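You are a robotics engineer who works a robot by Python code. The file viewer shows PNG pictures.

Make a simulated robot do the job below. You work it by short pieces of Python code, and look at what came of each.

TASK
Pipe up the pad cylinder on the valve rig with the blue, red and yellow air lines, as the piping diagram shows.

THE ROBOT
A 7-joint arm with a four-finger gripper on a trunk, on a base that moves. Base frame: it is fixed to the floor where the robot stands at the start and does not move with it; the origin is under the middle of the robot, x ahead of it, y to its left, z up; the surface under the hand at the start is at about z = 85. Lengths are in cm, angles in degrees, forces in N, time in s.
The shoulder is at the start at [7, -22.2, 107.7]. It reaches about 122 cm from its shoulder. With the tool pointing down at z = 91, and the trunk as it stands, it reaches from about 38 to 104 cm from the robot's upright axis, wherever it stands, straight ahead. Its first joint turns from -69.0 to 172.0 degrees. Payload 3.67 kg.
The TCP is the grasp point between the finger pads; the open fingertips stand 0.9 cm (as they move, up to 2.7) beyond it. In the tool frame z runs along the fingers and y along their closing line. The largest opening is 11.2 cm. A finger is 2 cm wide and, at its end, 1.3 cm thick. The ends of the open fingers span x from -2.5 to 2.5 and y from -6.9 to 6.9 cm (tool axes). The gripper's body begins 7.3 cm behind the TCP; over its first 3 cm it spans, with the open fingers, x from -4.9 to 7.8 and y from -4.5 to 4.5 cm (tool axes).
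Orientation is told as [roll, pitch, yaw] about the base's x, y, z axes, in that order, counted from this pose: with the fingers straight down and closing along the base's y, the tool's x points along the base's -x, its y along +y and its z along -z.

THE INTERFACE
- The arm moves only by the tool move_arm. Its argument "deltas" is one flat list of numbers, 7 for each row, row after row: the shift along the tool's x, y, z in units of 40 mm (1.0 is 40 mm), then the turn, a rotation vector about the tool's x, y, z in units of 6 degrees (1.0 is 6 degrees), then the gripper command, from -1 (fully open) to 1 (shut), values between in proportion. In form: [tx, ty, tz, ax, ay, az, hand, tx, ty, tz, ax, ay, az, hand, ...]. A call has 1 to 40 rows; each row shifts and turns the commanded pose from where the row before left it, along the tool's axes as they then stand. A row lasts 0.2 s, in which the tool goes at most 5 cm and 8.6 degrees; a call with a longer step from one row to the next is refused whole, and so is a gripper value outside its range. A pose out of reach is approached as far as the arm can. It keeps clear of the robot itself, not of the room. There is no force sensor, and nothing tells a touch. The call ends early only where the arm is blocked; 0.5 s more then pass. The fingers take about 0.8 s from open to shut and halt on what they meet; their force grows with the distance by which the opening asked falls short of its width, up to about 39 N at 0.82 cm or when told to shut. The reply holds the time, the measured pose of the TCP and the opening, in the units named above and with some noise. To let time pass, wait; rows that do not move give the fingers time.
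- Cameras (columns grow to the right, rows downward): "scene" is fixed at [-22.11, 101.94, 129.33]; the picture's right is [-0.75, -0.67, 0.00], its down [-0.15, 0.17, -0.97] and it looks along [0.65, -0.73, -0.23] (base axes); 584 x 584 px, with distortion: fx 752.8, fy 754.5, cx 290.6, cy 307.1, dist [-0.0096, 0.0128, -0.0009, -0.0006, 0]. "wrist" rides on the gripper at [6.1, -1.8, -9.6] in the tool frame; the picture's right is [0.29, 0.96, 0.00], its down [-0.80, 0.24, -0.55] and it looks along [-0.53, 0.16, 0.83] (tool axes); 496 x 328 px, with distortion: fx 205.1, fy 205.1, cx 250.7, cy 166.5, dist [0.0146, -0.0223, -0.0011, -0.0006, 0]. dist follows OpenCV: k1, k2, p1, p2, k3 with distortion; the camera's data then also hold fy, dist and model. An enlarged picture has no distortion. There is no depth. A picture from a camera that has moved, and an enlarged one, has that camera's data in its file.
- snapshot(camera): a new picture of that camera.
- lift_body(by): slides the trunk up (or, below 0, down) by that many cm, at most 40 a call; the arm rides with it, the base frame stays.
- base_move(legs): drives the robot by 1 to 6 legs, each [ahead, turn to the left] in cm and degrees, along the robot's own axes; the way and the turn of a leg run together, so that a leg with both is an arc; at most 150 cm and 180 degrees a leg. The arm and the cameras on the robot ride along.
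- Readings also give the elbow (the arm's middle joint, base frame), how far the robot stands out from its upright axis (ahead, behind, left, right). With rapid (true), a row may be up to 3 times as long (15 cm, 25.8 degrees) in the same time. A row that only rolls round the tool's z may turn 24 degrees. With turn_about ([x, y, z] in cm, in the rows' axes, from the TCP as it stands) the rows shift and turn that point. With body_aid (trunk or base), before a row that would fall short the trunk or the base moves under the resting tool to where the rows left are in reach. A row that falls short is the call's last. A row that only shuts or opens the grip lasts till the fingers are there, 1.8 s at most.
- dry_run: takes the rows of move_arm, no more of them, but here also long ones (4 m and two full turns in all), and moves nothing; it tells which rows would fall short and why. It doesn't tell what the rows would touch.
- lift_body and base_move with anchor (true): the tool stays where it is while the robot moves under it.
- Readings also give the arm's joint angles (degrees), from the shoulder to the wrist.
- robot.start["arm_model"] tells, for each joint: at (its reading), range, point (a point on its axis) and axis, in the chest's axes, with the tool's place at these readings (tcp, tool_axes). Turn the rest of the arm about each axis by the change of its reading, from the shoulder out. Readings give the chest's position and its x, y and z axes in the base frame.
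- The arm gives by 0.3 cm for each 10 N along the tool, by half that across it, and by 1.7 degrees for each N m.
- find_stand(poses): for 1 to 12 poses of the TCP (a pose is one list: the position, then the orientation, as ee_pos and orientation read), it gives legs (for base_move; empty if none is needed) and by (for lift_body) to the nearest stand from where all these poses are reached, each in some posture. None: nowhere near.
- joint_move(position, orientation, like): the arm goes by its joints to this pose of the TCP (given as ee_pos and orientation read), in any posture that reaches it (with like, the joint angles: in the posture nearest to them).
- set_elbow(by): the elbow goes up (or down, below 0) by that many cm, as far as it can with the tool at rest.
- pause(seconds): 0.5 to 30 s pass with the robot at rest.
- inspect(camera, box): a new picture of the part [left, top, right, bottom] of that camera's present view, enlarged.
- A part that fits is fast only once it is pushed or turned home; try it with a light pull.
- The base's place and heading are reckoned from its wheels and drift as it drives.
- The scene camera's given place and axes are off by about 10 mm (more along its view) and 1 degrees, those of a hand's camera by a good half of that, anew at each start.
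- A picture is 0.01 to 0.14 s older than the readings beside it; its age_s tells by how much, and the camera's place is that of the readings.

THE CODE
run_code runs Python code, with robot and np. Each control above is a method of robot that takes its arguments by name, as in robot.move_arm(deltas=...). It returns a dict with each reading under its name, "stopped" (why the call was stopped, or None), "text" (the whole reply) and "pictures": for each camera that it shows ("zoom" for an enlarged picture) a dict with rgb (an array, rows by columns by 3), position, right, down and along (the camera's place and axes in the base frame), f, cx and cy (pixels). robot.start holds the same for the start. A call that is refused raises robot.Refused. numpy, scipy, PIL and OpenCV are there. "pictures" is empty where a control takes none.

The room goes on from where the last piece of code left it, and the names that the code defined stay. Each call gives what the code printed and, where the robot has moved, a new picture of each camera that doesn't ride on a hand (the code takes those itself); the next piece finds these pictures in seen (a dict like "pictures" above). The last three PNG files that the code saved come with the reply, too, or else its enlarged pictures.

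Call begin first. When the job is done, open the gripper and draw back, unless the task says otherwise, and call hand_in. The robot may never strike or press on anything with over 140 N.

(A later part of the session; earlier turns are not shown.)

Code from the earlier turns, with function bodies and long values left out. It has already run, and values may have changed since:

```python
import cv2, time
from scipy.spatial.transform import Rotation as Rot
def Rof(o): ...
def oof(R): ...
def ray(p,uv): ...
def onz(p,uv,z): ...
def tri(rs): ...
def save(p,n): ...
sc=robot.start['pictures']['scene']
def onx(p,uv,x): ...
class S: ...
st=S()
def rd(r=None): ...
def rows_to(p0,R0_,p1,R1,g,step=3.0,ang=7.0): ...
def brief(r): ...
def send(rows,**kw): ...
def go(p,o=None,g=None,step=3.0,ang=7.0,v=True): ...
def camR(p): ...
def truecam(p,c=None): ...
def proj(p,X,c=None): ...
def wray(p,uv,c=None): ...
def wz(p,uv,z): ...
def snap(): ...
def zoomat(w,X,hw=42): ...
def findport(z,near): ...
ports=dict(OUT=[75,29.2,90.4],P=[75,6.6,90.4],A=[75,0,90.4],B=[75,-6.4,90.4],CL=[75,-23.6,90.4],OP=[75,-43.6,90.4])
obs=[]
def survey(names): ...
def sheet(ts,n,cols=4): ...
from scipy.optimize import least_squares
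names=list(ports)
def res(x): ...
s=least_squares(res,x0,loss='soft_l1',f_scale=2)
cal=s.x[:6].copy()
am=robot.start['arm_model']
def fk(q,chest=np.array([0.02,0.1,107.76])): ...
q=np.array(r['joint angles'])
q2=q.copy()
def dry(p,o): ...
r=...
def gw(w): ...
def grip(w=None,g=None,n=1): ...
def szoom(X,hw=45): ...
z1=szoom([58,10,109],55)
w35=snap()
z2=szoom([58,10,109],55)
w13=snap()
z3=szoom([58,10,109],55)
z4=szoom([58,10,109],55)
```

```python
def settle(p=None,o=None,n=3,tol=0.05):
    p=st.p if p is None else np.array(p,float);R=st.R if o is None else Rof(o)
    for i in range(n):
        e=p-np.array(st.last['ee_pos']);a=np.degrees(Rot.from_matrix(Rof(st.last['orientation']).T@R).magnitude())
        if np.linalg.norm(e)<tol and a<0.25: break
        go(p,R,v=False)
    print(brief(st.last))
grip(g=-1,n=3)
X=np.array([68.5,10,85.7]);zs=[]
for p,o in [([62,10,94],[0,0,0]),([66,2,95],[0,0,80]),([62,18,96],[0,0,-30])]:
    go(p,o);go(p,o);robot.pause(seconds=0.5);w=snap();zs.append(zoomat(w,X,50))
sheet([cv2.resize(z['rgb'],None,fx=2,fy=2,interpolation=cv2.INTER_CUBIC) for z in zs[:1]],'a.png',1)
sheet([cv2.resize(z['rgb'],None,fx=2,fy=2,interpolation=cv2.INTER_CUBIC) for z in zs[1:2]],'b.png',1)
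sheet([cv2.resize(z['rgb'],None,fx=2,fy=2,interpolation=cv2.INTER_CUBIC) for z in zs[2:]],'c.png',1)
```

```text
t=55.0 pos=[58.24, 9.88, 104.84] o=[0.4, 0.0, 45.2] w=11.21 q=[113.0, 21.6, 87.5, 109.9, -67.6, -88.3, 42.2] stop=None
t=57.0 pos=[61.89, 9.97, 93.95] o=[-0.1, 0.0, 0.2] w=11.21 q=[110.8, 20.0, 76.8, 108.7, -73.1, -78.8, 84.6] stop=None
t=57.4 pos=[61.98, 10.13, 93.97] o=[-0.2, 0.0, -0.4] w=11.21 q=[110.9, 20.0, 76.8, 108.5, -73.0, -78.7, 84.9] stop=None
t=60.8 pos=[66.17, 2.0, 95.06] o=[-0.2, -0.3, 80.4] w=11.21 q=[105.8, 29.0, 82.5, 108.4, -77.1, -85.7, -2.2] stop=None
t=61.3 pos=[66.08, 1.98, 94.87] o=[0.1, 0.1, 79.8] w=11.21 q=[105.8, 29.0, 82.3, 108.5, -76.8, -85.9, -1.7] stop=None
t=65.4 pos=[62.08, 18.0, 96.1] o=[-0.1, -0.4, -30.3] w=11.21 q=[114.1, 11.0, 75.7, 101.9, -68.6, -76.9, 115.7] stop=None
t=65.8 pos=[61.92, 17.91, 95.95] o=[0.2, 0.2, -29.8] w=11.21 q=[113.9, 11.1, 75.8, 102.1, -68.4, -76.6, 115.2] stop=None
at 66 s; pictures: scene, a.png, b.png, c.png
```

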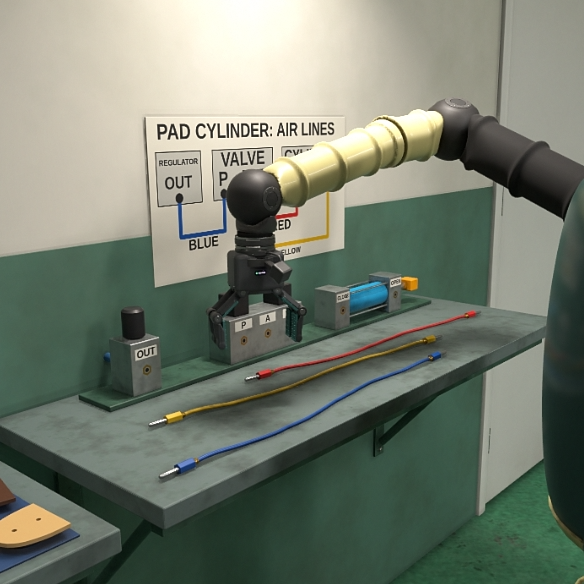

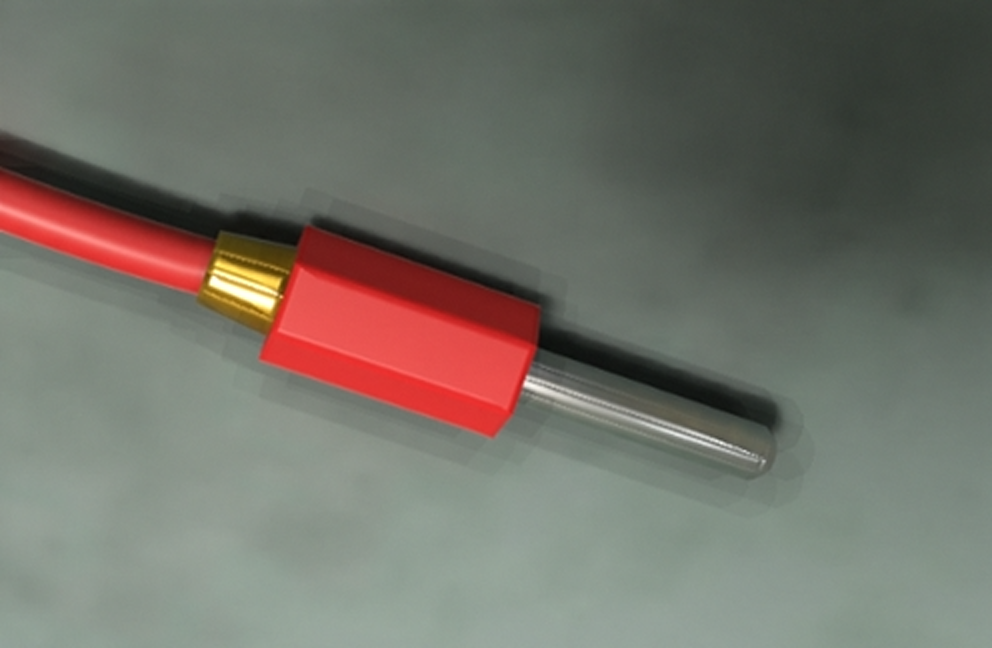

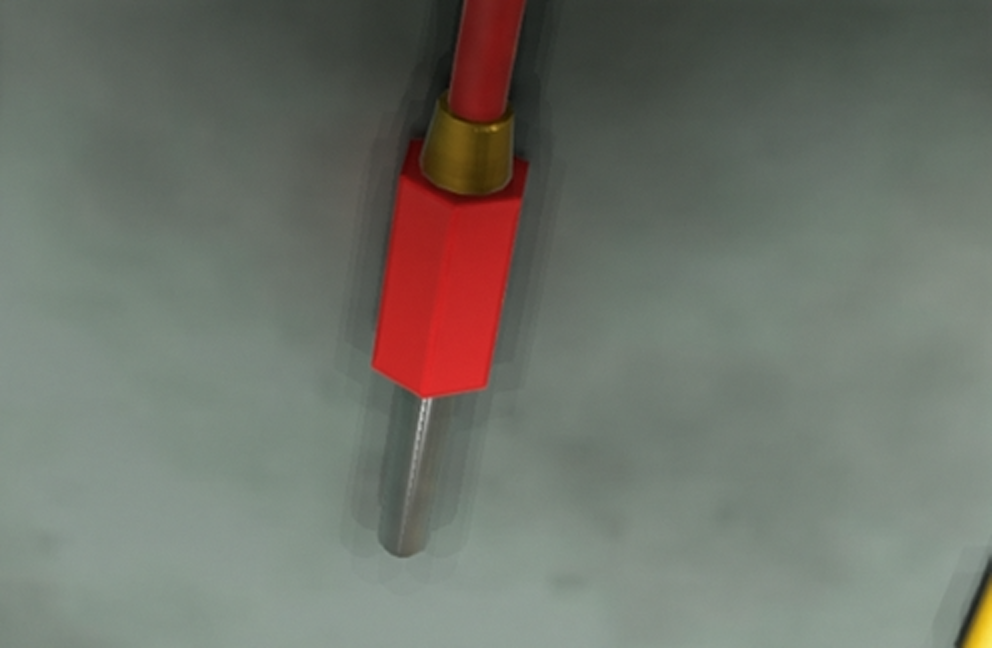

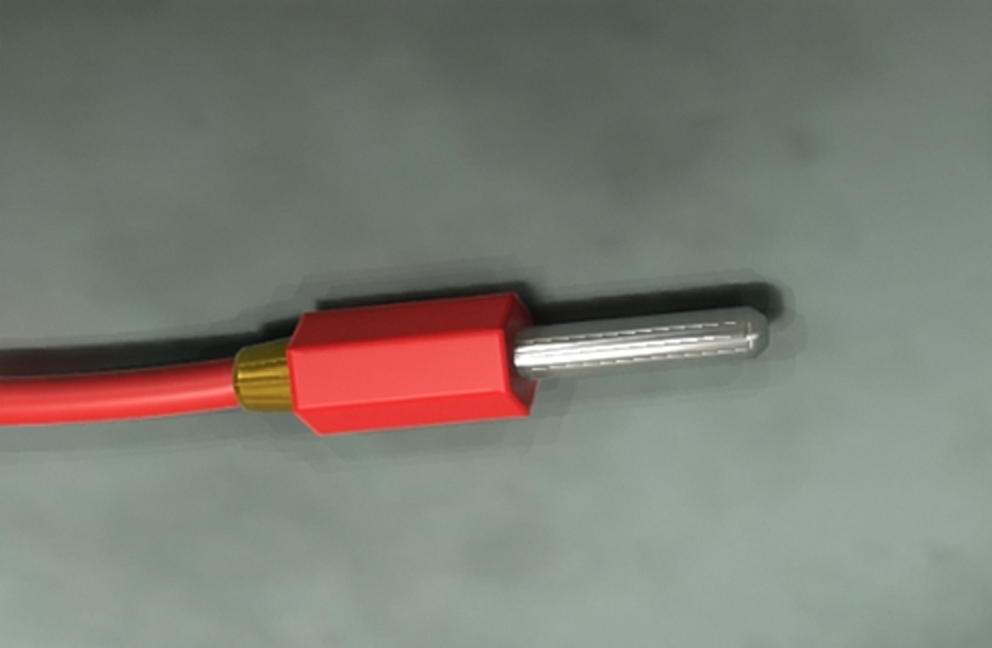

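```python
def h(uv): return (np.array(uv,float)+0.5)/2-0.5
feat=dict(ridgeR=[(276,333),(455,205),(294,408)],ridgeF=[(512,413),(425,398),(511,393)],
 nearR=[(297,265),(524,195),(288,348)],nearF=[(535,345),(487,388),(502,329)],
 farR=[(260,357),(401,176),(319,435)],farF=[(495,436),(372,365),(529,415)],
 lowR=[(305,226),(529,161),(303,313)],tip=[(772,455),(402,542),(763,331)])
F={}
for k,v in feat.items():
    F[k],e=tri([wray(z,h(u)) for z,u in zip(zs,v)]);print(k,F[k],np.array(e))
for i in range(3): r=robot.pause(seconds=0.5);print(brief(r),r['chest position'])
```

```text
ridgeR [68.697  7.749 86.602] [0.103 0.219 0.15 ]
ridgeF [69.009 10.294 86.626] [0.115 0.19  0.094]
nearR [68.064  7.809 86.237] [0.085 0.178 0.114]
nearF [68.359 10.361 86.267] [0.113 0.205 0.105]
farR [69.319  7.659 86.275] [0.131 0.205 0.103]
farF [69.647 10.217 86.237] [0.115 0.189 0.106]
lowR [68.058  7.797 85.547] [0.103 0.207 0.12 ]
tip [69.363 13.21  85.838] [0.123 0.186 0.114]
t=66.8 pos=[61.91, 17.92, 95.96] o=[0.2, 0.3, -29.8] w=11.21 q=[113.9, 11.2, 75.8, 102.0, -68.4, -76.6, 115.2] stop=None [0.1, -0.02, 107.71]
t=67.3 pos=[61.91, 17.92, 95.96] o=[0.2, 0.3, -29.8] w=11.21 q=[113.9, 11.2, 75.8, 102.0, -68.4, -76.6, 115.2] stop=None [0.1, -0.02, 107.71]
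t=67.8 pos=[61.91, 17.92, 95.96] o=[0.2, 0.3, -29.7] w=11.21 q=[113.9, 11.2, 75.8, 102.0, -68.4, -76.6, 115.2] stop=None [0.1, -0.02, 107.71]
at 68 s; pictures: scene
```

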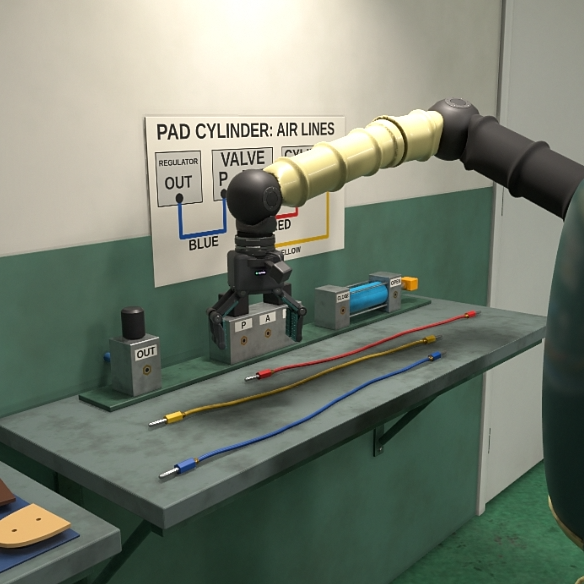

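```python
allobs=[(n,z,c) for n,z,c,cd in obs]
del allobs[24]
for k,v in feat.items():
    for z,u in zip(zs,v): allobs.append((k,z,h(u)))
def BA(allobs,init):
    nm=sorted(set(o[0] for o in allobs));vk=[]
    vi=[]
    for n,z,c in allobs:
        for j,pv in enumerate(vk):
            if np.linalg.norm(pv-z['position'])<0.3: vi.append(j);break
        else: vk.append(np.array(z['position']));vi.append(len(vk)-1)
    N=len(nm);V=len(vk)
    def res(x):
        out=[];P=x[6:6+3*N].reshape(-1,3);D=x[6+3*N:].reshape(-1,6)
        for (n,z,c),j in zip(allobs,vi):
            out+=list((proj(z,P[nm.index(n)],x[:6]+D[j])-c)/(0.5 if n in ports else 1.5))
        return np.r_[out,x[:3]/0.6,x[3:6]/0.01,(D[:,:3]/0.08).ravel(),(D[:,3:]/0.003).ravel()]
    x0=np.r_[cal,np.array([init[n] for n in nm]).ravel(),np.zeros(6*V)]
    s=least_squares(res,x0,x_scale='jac')
    sd=np.sqrt(np.diag(np.linalg.inv(s.jac.T@s.jac)))
    print('cal',s.x[:3],np.degrees(s.x[3:6]),'sd',sd[:3],np.degrees(sd[3:6]),'cost',2*s.cost,len(s.fun)-len(x0))
    P={n:s.x[6+3*i:9+3*i] for i,n in enumerate(nm)}
    for i,n in enumerate(nm): print(n,P[n],sd[6+3*i:9+3*i])
    print(s.x[6+3*N:].reshape(-1,6)*[1,1,1,57,57,57])
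    return s.x[:6],P
c2,P2=BA(allobs,{**ports,**F})
```

```text
cal [-0.004  0.139  0.947] [-0.189 -0.508  0.046] sd [0.13  0.209 0.189] [0.178 0.221 0.115] cost 25.32046782556007 60
A [76.294  0.095 90.159] [0.093 0.091 0.272]
B [76.292 -6.417 90.165] [0.099 0.096 0.271]
CL [ 76.222 -23.443  90.197] [0.111 0.092 0.276]
OP [ 76.157 -43.378  90.225] [0.134 0.094 0.281]
OUT [76.311 29.081 90.125] [0.129 0.105 0.274]
P [76.3    6.601 90.148] [0.098 0.088 0.276]
farF [69.609 10.342 86.189] [0.092 0.09  0.357]
farR [69.288  7.775 86.223] [0.089 0.091 0.358]
lowR [68.029  7.907 85.497] [0.086 0.091 0.363]
nearF [68.321 10.48  86.22 ] [0.088 0.09  0.357]
nearR [68.032  7.923 86.188] [0.085 0.091 0.358]
ridgeF [68.969 10.417 86.579] [0.089 0.09  0.354]
ridgeR [68.669  7.867 86.551] [0.087 0.091 0.355]
tip [69.315 13.336 85.797] [0.094 0.096 0.36 ]
[[ 0.062 -0.001 -0.007 -0.011  0.163  0.06 ]
 [-0.036 -0.017  0.032  0.08  -0.099 -0.108]
 [-0.001  0.011  0.075 -0.029  0.047  0.065]
 [-0.039 -0.014 -0.026  0.025 -0.141  0.084]
 [-0.038  0.015 -0.042 -0.017 -0.102 -0.033]
 [-0.018 -0.02   0.     0.04  -0.037  0.018]
 [-0.006  0.011 -0.009 -0.028  0.003 -0.017]
 [ 0.053 -0.047  0.016  0.11   0.12  -0.012]
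 [-0.044  0.017 -0.009 -0.036 -0.082  0.019]
 [ 0.027  0.004 -0.005 -0.028  0.076  0.005]
 [ 0.001  0.014 -0.016 -0.058 -0.044 -0.054]
 [-0.004  0.013 -0.003 -0.037 -0.011 -0.   ]
 [ 0.051  0.003  0.004 -0.003  0.095 -0.026]
 [-0.043 -0.002 -0.004  0.004 -0.098  0.01 ]
 [-0.03   0.045 -0.011 -0.088 -0.067  0.024]
 [ 0.038 -0.012  0.009  0.016  0.068  0.001]
 [ 0.028 -0.018  0.012  0.043  0.065 -0.031]]
at 68 s; pictures: none, as the robot has not moved
```

```python
w=snap()
zl=robot.inspect(camera='wrist',box=[60,60,230,172])['pictures']['zoom'];zr=robot.inspect(camera='wrist',box=[290,125,450,231])['pictures']['zoom']
def up(z,k=2): return cv2.resize(z['rgb'],None,fx=k,fy=k,interpolation=cv2.INTER_CUBIC)
def T2B(Xt,r=None):
    r=st.last if r is None else r
    return np.array(r['ee_pos'])+np.atleast_2d(Xt)@Rof(r['orientation']).T
for z,n,sg in((zl,'a.png',-1),(zr,'b.png',1)):
    im=np.clip(up(z).astype(float)*1.8,0,255).astype(np.uint8)
    for x in(-2.5,-0.5,0.5,2.5):
        for c_,col in((np.zeros(6),(255,255,0)),(c2,(255,0,0))):
            uv=proj(z,T2B([x,sg*5.6,0.9])[0],c_)*2+0.5;cv2.circle(im,tuple(int(a) for a in uv),3,col,-1)
    save(im,n)
```

```text
at 68 s; pictures: a.png, b.png
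```

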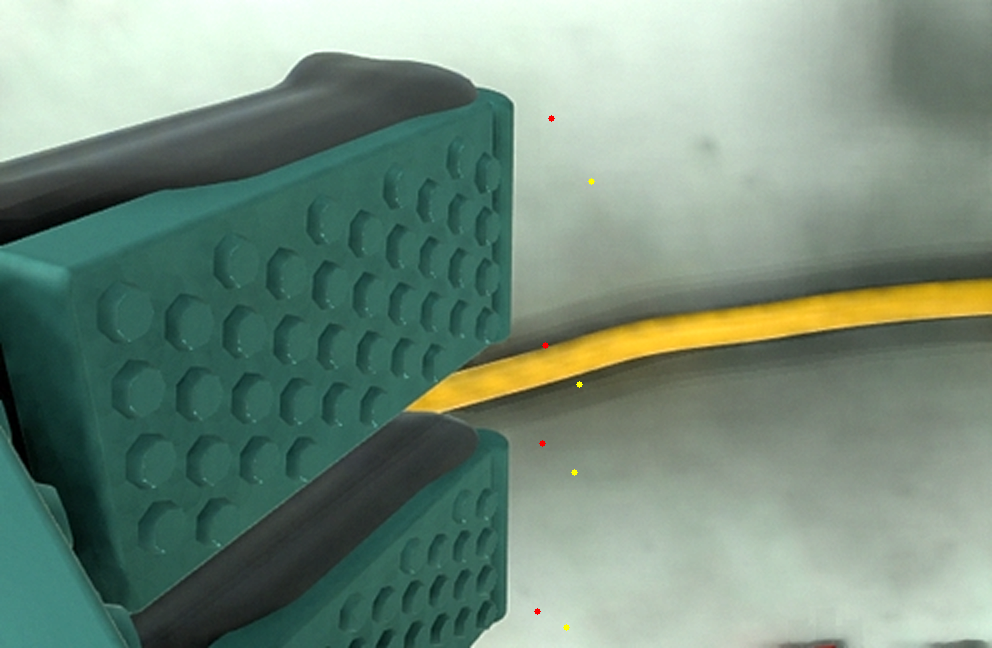

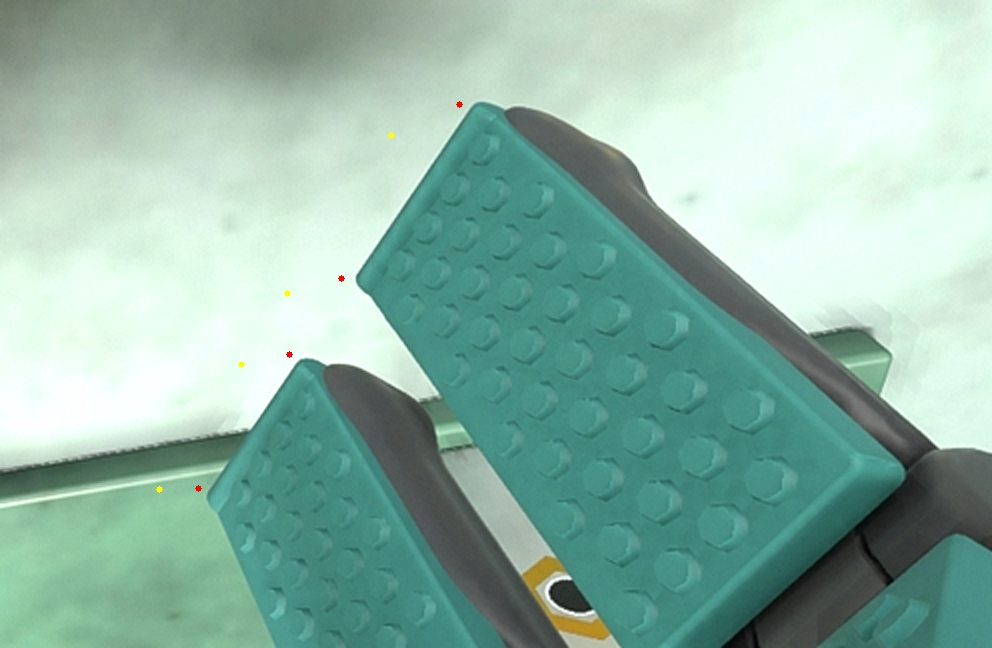

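```python
cal=c2.copy()
for n in ports: ports[n]=P2[n]
L=[(514,100),(510,340),(507,438),(505,618)];Rr=[(475,102),(356,280),(301,360),(208,495)]
Rt=Rof(st.last['orientation']);pt=np.array(st.last['ee_pos'])
def resf(x):
    out=[]
    for z,uvs,sg in((zl,L,-1),(zr,Rr,1)):
        for xx,uv in zip((2.5,x[3],-x[3],-2.5),uvs):
            out+=list(proj(z,pt+Rt@(np.array([xx,sg*x[4],0.9])+x[:3]))-h(uv))
    return np.array(out)
s2=least_squares(resf,[0,0,0,0.5,5.6]);print(s2.x,s2.fun)
s2=least_squares(lambda x:resf(np.r_[x,5.6]),[0,0,0,0.5]);print(s2.x,s2.fun)
```

```text
[ 0.162 -0.135 -0.33   0.498  5.636] [-0.568 -0.275 -0.006 -1.253  0.886  0.069  0.83  -2.546  1.192  0.713
 -1.05   1.477 -0.285  0.347 -1.138  1.692]
[ 0.191 -0.145 -0.386  0.495] [-0.397 -1.022  0.136 -1.09   1.021  0.246  0.946 -1.832  1.432  0.074
 -1.268  1.532 -0.509  0.421 -1.652  2.206]
at 68 s; pictures: none, as the robot has not moved
```

```python
Rc_t=Rt.T@camR(w)   # camera axes in tool
calB=c2.copy()
cal=c2.copy();cal[:3]+=Rc_t.T@np.array([-0.17,0.14,0.33]);print(cal)
for k in ('ridgeR','ridgeF','nearR','farR','lowR','tip'): print(k,tri([wray(z,h(u)) for z,u in zip(zs,feat[k])]))
BL,RC,SL,SR=2.57,0.735,2.95,0.3
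def plugpts(c,R):
    # c: centre of body's front face; R columns: forward, left, up
    a=np.radians(np.arange(6)*60+90);hx=np.c_[np.zeros(6),RC*np.cos(a),RC*np.sin(a)]
    return c+hx@R.T, c+(hx-[BL,0,0])@R.T, c+R[:,0]*SL
def Rz(y,p=0): return Rot.from_euler('ZY',[y,-p],degrees=True).as_matrix()
def overlay(z,c,R,k=2,gain=1.0):
    im=np.clip(up(z,k).astype(float)*gain,0,255).astype(np.uint8);f,b,t=plugpts(np.array(c),R)
    P=lambda X:tuple(int(round(a)) for a in (proj(z,X)+0.5)*k-0.5)
    for i in range(6):
        cv2.circle(im,P(f[i]),2,(0,255,255),-1);cv2.circle(im,P(b[i]),2,(255,0,255),-1)
    cv2.circle(im,P(t),3,(0,255,0),-1);cv2.circle(im,P(np.array(c)),2,(0,255,0),-1)
    return im
go([66,8,100],[0,0,30],g=gw(4.5))
go([68.64,7.63,93],[0,0,83.3]);rd();w=snap()
z=zoomat(w,[69,10.4,85.5],50);save(overlay(z,[68.965,10.41,85.5],Rz(83.3)),'a.png');save(w,'b.png')
```

```text
[ 0.082  0.125  1.334 -0.003 -0.009  0.001]
ridgeR (array([68.64 ,  8.001, 86.433]), [np.float64(0.08243635733195728), np.float64(0.0516121751036118), np.float64(0.08561859664206739)])
ridgeF (array([68.937, 10.523, 86.466]), [np.float64(0.06745871295231695), np.float64(0.0597179022001197), np.float64(0.11539737360279086)])
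nearR (array([68.013,  8.057, 86.074]), [np.float64(0.06332442237092428), np.float64(0.0881169400246784), np.float64(0.10201034072182544)])
farR (array([69.256,  7.913, 86.108]), [np.float64(0.08662703142710175), np.float64(0.054893671625310225), np.float64(0.12145838417053476)])
lowR (array([68.01 ,  8.041, 85.392]), [np.float64(0.06384761385679316), np.float64(0.05797626299356828), np.float64(0.09450846404008136)])
tip (array([69.277, 13.401, 85.7  ]), [np.float64(0.09084628399046767), np.float64(0.05715817899152688), np.float64(0.11301258159682338)])
t=70.1 pos=[65.9, 8.07, 100.04] o=[0.0, 0.0, 30.2] w=4.53 q=[110.6, 22.1, 82.0, 103.4, -71.4, -85.8, 49.0] stop=None
t=72.1 pos=[68.63, 7.58, 92.98] o=[0.3, 0.1, 83.0] w=4.53 q=[102.5, 22.4, 83.0, 101.6, -78.8, -85.7, -4.9] stop=None
at 73 s; pictures: scene, a.png, b.png
```

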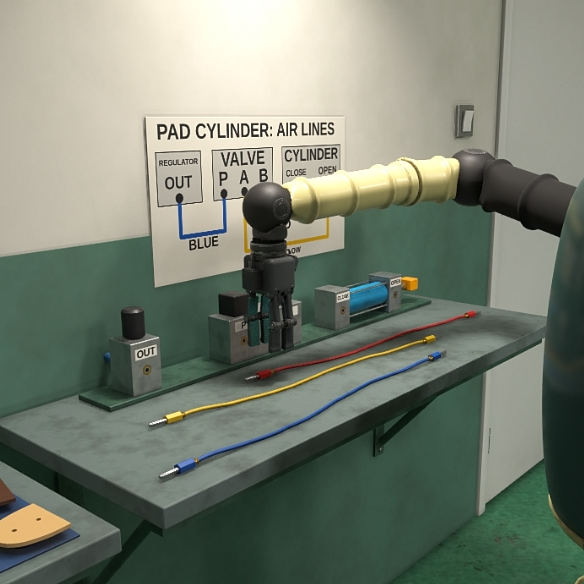

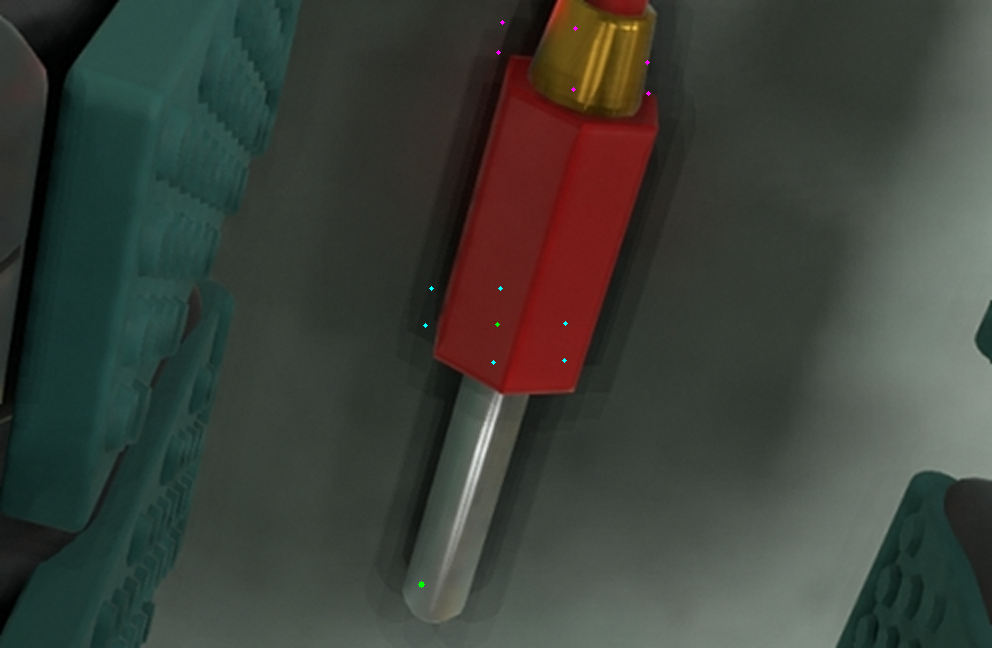

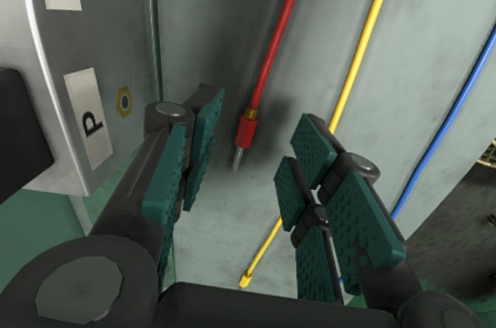

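```python
def fitplug(z,picks,c0,yaw0,zfix=85.72,k=2):
    # picks: dict name->(u,v) in k-times picture; F0/R0 ridge, F1/R1 upper left, F5/R5 upper right
    def res(x):
        f,b,t=plugpts(np.array([x[0],x[1],zfix if zfix else x[3]]),Rz(x[2]));out=[]
        for n,uv in picks.items():
            X=t if n=='T' else (f if n[0]=='F' else b)[int(n[1])]
            out+=list(proj(z,X)-((np.array(uv)+0.5)/k-0.5))
        return np.array(out)
    s=least_squares(res,[c0[0],c0[1],yaw0]+([] if zfix else [85.7]))
    print('fit',s.x,'res',s.fun);return np.array([s.x[0],s.x[1],zfix if zfix else s.x[3]]),s.x[2]
pk=dict(F0=(503,394),F1=(574,391),F5=(434,357),R0=(582,122),R1=(658,127),R5=(507,86))
fitplug(z,pk,[69,10.5],83,None)
c,yw=fitplug(z,pk,[69,10.5],83)
def tcpfor(c,yw,zz,off=2.8): return np.array([c[0]-off*np.cos(np.radians(yw)),c[1]-off*np.sin(np.radians(yw)),zz])
go(tcpfor(c,yw,88.8),[0,0,yw],g=gw(3.5),step=1.5);rd();w=snap()
z=zoomat(w,c,60);save(overlay(z,c,Rz(yw),gain=1.5),'a.png');save(szoom(c+[0,0,1],40),'b.png')
```

```text
fit [68.524 13.979 82.319 78.272] res [  5.564 -24.523 -53.425 -36.253  64.353  -6.161  -4.752  20.005 -67.807
   4.286  57.911  39.374]
fit [68.854 10.613 82.926] res [ -0.74    1.252 -70.448 -16.47   69.233  18.646   1.363   1.78  -74.259
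 -19.861  76.281  21.892]
t=73.7 pos=[68.52, 7.89, 88.71] o=[-0.3, 0.0, 82.9] w=3.53 q=[100.1, 22.1, 81.3, 102.6, -82.2, -83.3, -3.6] stop=None
at 74 s; pictures: scene, a.png, b.png
```

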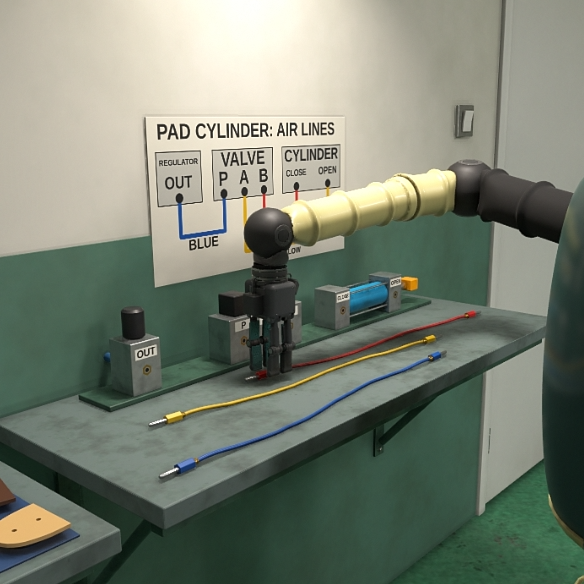

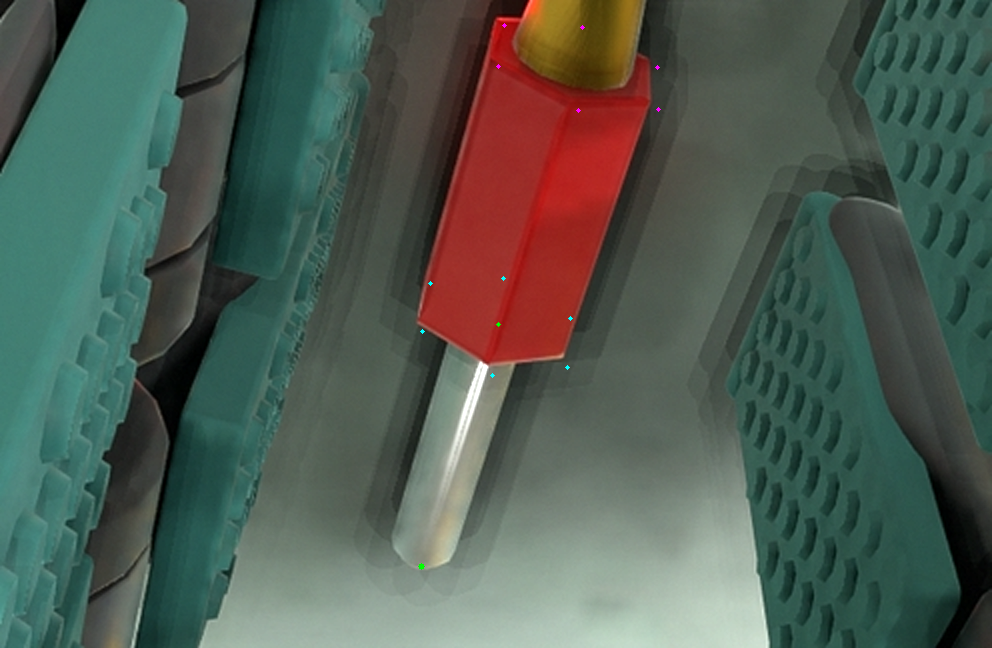

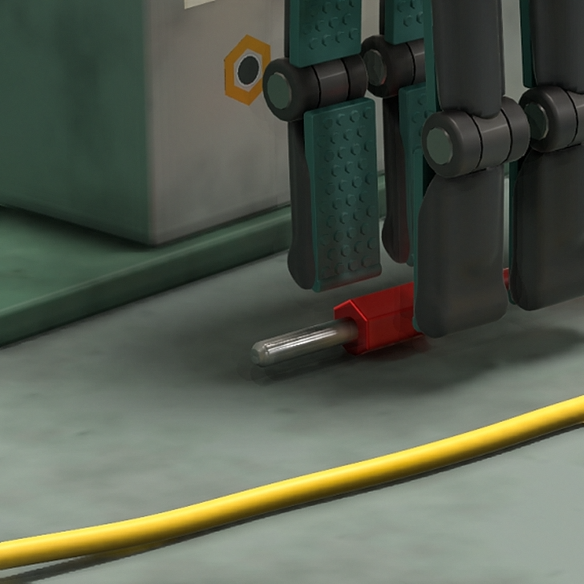

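```python
pk=dict(F0=(487,366),F5=(563,357),F1=(418,322),R0=(569,101),R5=(651,100),R1=(490,57),R2=(498,18),R4=(649,58))
fitplug(z,pk,c,83,None)
c,yw=fitplug(z,pk,c,83)
def B2T(X,r=None):
    r=st.last if r is None else r
    return (np.array(X)-np.array(r['ee_pos']))@Rof(r['orientation'])
print('front face in tool',B2T(c))
go(tcpfor(c,yw,87.85),[0,0,yw],step=0.5);rd()
z1=szoom(c+[0,0,1],40)
grip(1.8,n=2);grip(g=1,n=4);rd();print(brief(st.last))
z2=szoom(c+[0,0,1],40);w=snap();z=zoomat(w,c,60)
sheet([z1['rgb'],z2['rgb']],'b.png',2);save(overlay(z,c,Rz(yw),gain=1.5),'a.png')
```

```text
fit [68.901 10.614 83.315 85.597] res [ 0.33  -0.25  -0.231  0.132 -0.154  0.29   0.433 -0.153 -0.382 -0.137
  0.454  0.282 -0.51  -0.273  0.01   0.127]
fit [68.906 10.546 83.331] res [ 0.075  0.84  -0.106  1.142 -0.758  1.156  0.569 -0.455  0.195 -0.444
  0.145 -0.245 -0.773 -0.989  0.554 -0.384]
front face in tool [-2.69  -0.018  2.99 ]
t=75.1 pos=[68.45, 7.81, 87.92] o=[0.3, 0.0, 83.5] w=3.53 q=[99.7, 22.1, 80.9, 102.3, -82.1, -82.8, -4.5] stop=None
t=76.3 pos=[68.49, 7.77, 87.89] o=[0.2, 0.0, 83.5] w=1.84 q=[99.6, 22.1, 80.8, 102.3, -82.2, -82.7, -4.5] stop=None
t=77.5 pos=[68.47, 7.78, 87.93] o=[0.3, 0.0, 83.5] w=1.52 q=[99.7, 22.1, 80.8, 102.3, -82.1, -82.7, -4.6] stop=None
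t=78.0 pos=[68.47, 7.78, 87.93] o=[0.3, 0.0, 83.5] w=1.52 q=[99.7, 22.1, 80.8, 102.3, -82.1, -82.7, -4.6] stop=None
at 78 s; pictures: scene, b.png, a.png
```

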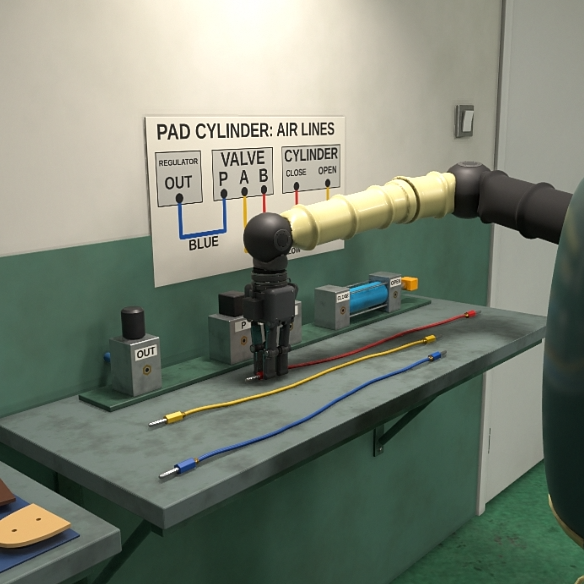

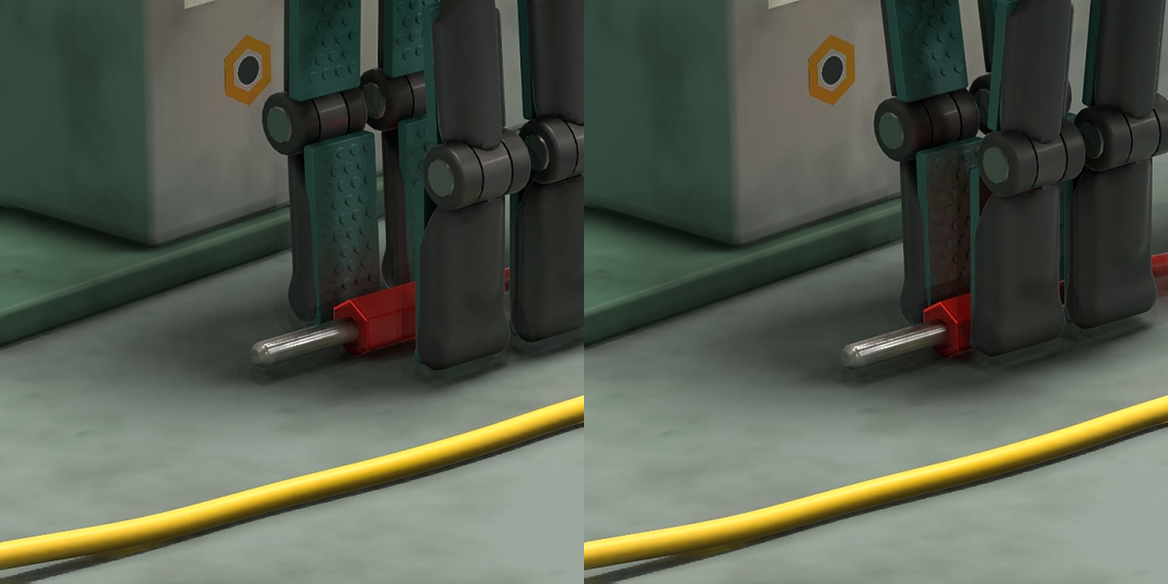

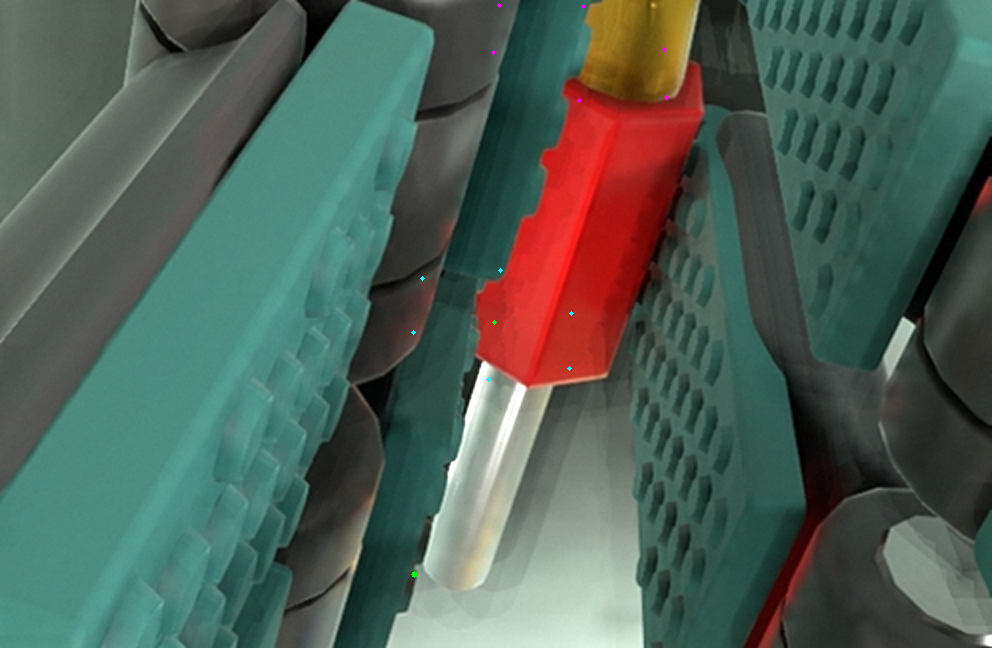

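```python
pk=dict(F0=(528,386),F5=(607,375),R0=(617,112),R5=(702,111),R4=(699,66))
c1,yw1=fitplug(z,pk,c,83);print('in tool',B2T(c1))
go(st.p+[0,0,6],step=1.5)
go([66,1,94],[0,0,40],step=1.0,ang=4)
go([67,-6.4,92.4],[0,0,0],step=1.0,ang=4);rd();w=snap();save(w,'a.png')
save(szoom([72,-6.4,91],40),'b.png')
z=robot.inspect(camera='wrist',box=[180,135,300,215+20])['pictures']['zoom'];save(up(z),'c.png')
```

```text
fit [68.6   10.602 83.84 ] res [-0.798  2.165 -0.627  1.751  0.446  0.448  0.643 -1.04   0.203 -2.645]
in tool [-2.818  0.179  2.211]
t=79.3 pos=[68.65, 7.77, 93.86] o=[0.3, 0.0, 83.5] w=1.52 q=[103.3, 22.2, 83.2, 101.5, -78.0, -85.9, -5.4] stop=None
t=82.0 pos=[65.92, 0.97, 93.96] o=[-0.2, -0.5, 39.9] w=1.52 q=[106.1, 30.1, 80.5, 109.6, -77.7, -83.9, 37.9] stop=None
t=84.4 pos=[67.2, -6.56, 92.57] o=[-0.3, -0.1, 0.2] w=1.52 q=[107.8, 36.9, 76.4, 111.4, -78.0, -82.8, 71.7] stop=None
at 85 s; pictures: scene, a.png, b.png, c.png
```

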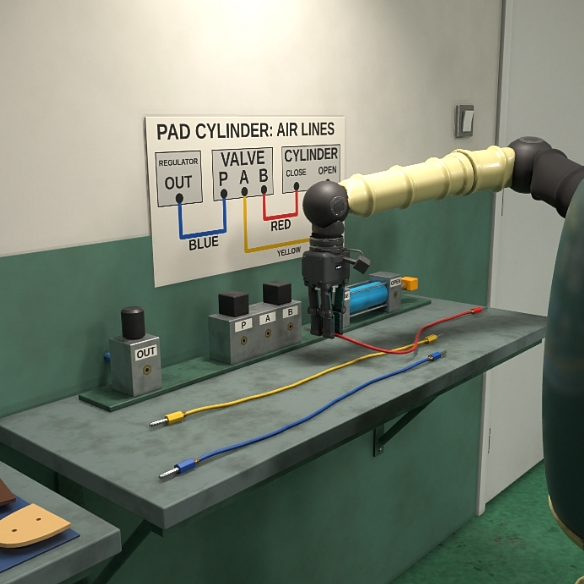

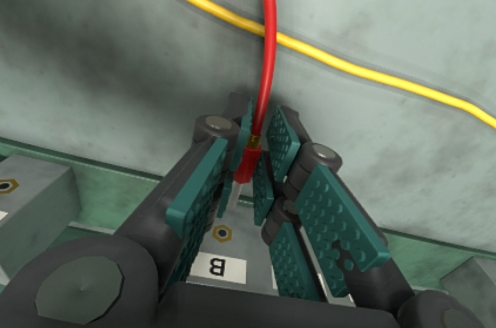

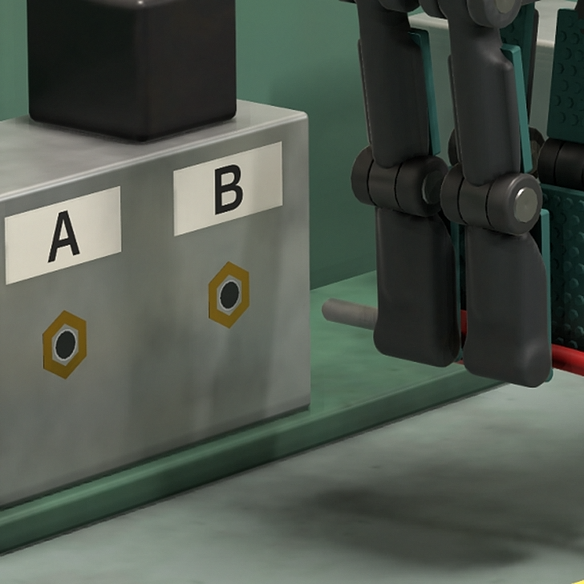

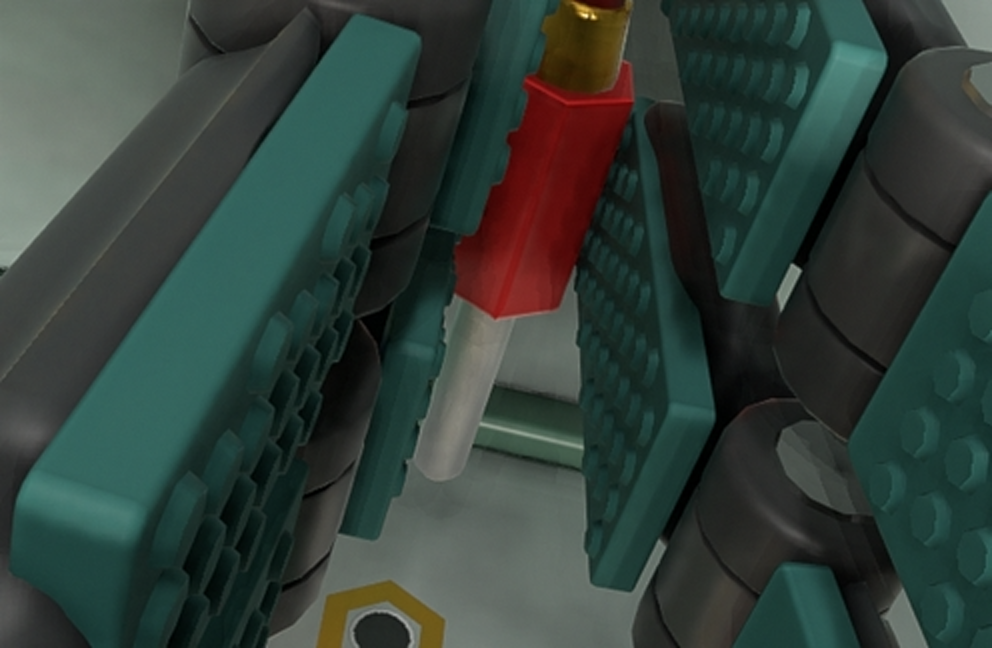

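```python
def rel(d,step=0.5,drot=None,v=True):
    # shift commanded pose by d (base axes), no use of noisy readings
    d=np.array(d,float);R1=st.R if drot is None else Rot.from_euler('xyz',drot,degrees=True).as_matrix()@st.R
    r=send(rows_to(st.p,st.R,st.p+d,R1,st.g,step,3));st.p=st.p+d;st.R=R1
    if v: print(brief(r))
    return r
def portviews(n,gain=1.3):
    robot.pause(seconds=0.5);w=snap();X=ports[n]
    zw=zoomat(w,X+[-1.2,0,0],42)
    u,v=proj(sc,X+[-1.0,0,0],np.zeros(6))+scoff
    zs_=robot.inspect(camera='scene',box=[int(u-24),int(v-24),int(u+24),int(v+24)])['pictures']['zoom']
    st.zw,st.zs=zw,zs_
    save(np.clip(up(zw).astype(float)*gain,0,255).astype(np.uint8),'a.png');save(np.clip(zs_['rgb'].astype(float)*gain,0,255).astype(np.uint8),'b.png')
    bw=findport(zw,proj(zw,X));bs=findport(zs_,np.array([250,290]))
    print('port wrist',None if bw is None else (bw[1]*2+.5,bw[2]*2+.5),'pred',proj(zw,X)*2+.5,'port scene',None if bs is None else (bs[1],bs[2]))
    st.bw,st.bs=bw,bs
    return zw,zs_
scoff=np.array([290,326])-proj(sc,ports['B'],np.zeros(6));print(scoff)
rel([2.3,0.0,-0.15]);portviews('B');
```

```text
[ 6.28  -1.195]
t=86.4 pos=[69.36, -6.3, 92.25] o=[-0.3, -0.1, 0.3] w=1.52 q=[107.6, 35.7, 75.6, 108.1, -77.8, -82.4, 69.4] stop=None
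port wrist None pred [457.133 451.292] port scene (array([259.503, 296.678]), array([260.846, 297.011]))
at 87 s; pictures: scene, a.png, b.png
```

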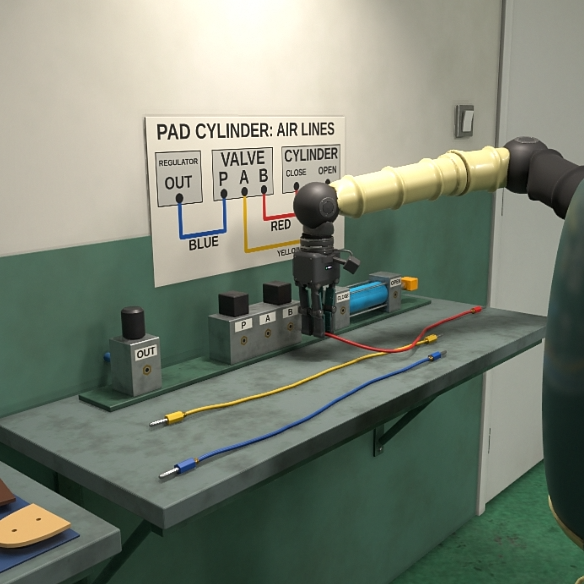

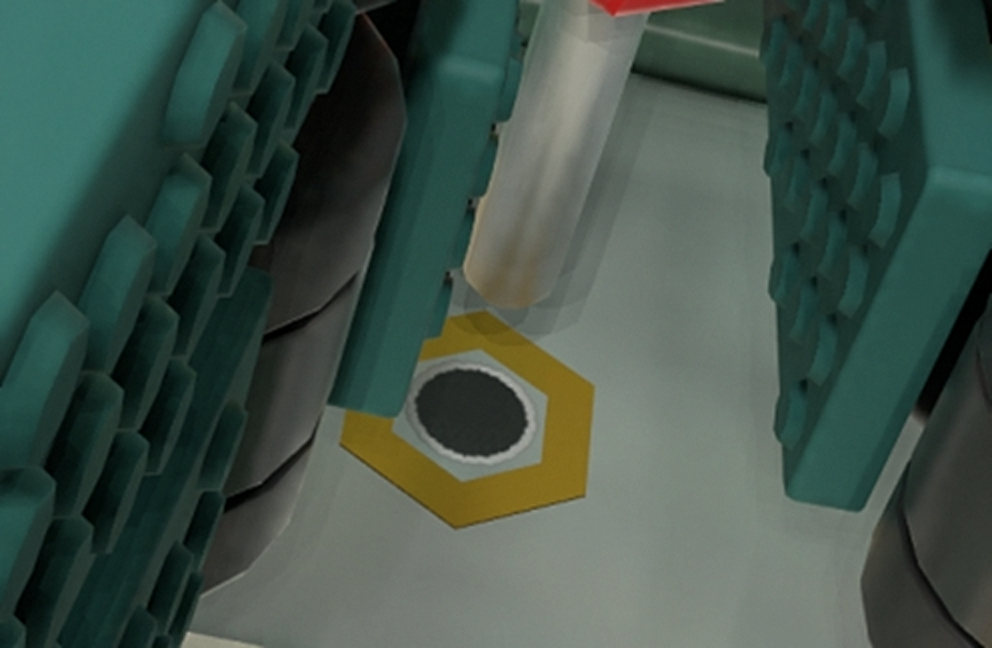

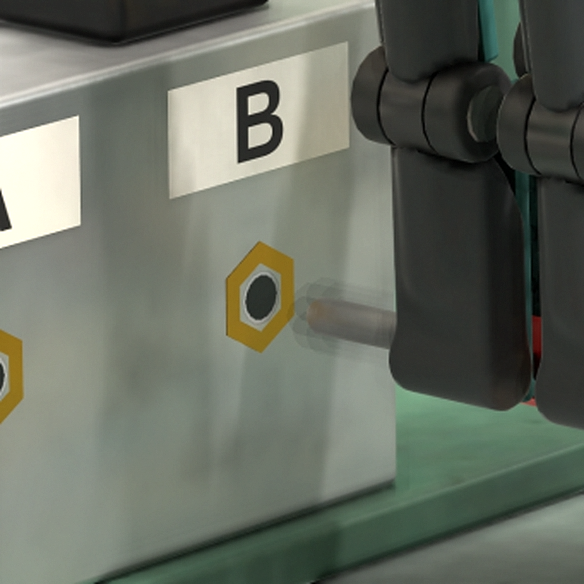

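```python
for n in ports:
    X,e=tri([wray(z_,c_) for n_,z_,c_ in allobs if n_==n]);print(n,X,np.round(e,2));ports[n]=X
def offs(n,pw,tw,ps,ts):
    X=ports[n];rs=[]
    for (o,dp),(o2,dt) in ((wray(st.zw,h(pw)),wray(st.zw,h(tw))),(ray(st.zs,ps),ray(st.zs,ts))):
        o_=X-dp*np.dot(X-o,dp);rs.append((o_,dt))
    T,e=tri(rs);print('tip-port',T-X,'miss',np.round(e,3))
    # stem-line form: y,z offset for any x
    A=[];b=[]
    for o,d in rs:
        nn=np.cross(d,[1,0,0]);nn/=np.linalg.norm(nn);A.append(nn[1:]);b.append(nn@(o-X))
    print('line y,z',np.linalg.solve(A,b));return T-X
offs('B',(470,418),(512,290),(260,297),(313,318))
```

```text
OUT [76.325 29.193 89.931] [0.1  0.05 0.09 0.14]
P [76.253  6.687 90.055] [0.1  0.08 0.07 0.08 0.14]
A [76.276  0.254 90.044] [0.11 0.07 0.07 0.1  0.14]
B [76.409 -6.206 89.93 ] [0.03 0.12 0.09 0.16 0.05]
CL [ 76.361 -23.303  89.96 ] [0.05 0.06 0.07 0.07]
OP [ 76.247 -43.262  90.035] [0.19 0.13 0.02 0.1 ]
tip-port [-1.135 -0.006 -0.134] miss [0.032 0.032]
line y,z [ 0.009 -0.147]
at 87 s; pictures: none, as the robot has not moved
```

```python
rel([0.75,0.0,0.14]);portviews('B');
```

```text
t=87.6 pos=[70.2, -6.45, 92.35] o=[-0.3, 0.0, 0.3] w=1.52 q=[107.1, 35.5, 76.3, 106.9, -77.9, -83.1, 68.7] stop=None
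port wrist None pred [445.802 452.765] port scene None
at 88 s; pictures: scene, a.png, b.png
```

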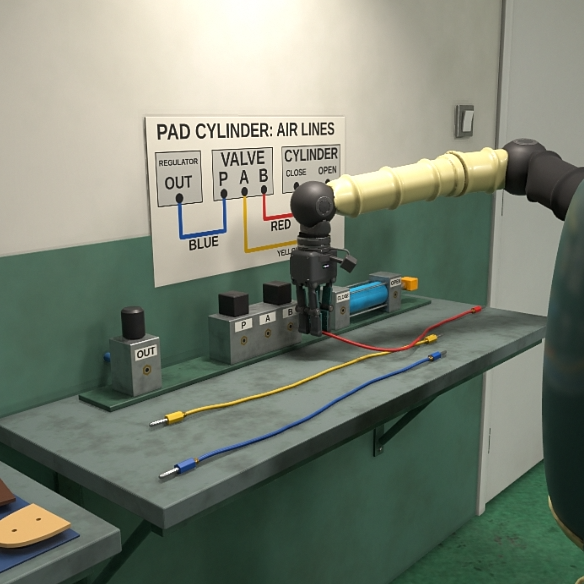

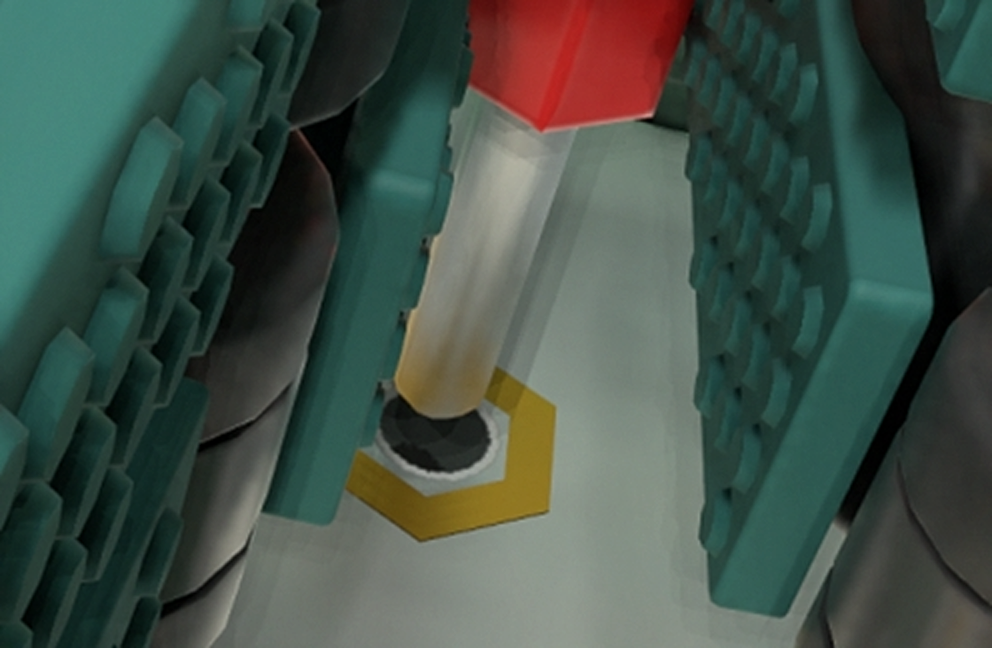

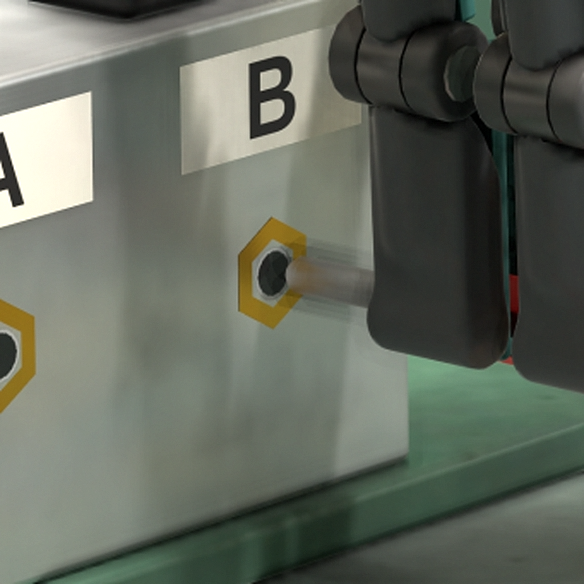

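```python
offs('B',(434,431),(441,400),(272,273),(293,276))
rel([1.8,0.0,0.0],step=0.25);portviews('B');
```

```text
tip-port [-0.385 -0.046  0.038] miss [0.041 0.041]
line y,z [-0.026  0.022]
t=90.2 pos=[71.93, -6.43, 92.31] o=[-0.4, 0.1, 0.2] w=1.52 q=[107.1, 34.5, 75.8, 104.2, -77.5, -82.9, 66.9] stop=None
port wrist None pred [446.152 472.336] port scene None
at 91 s; pictures: scene, a.png, b.png
```

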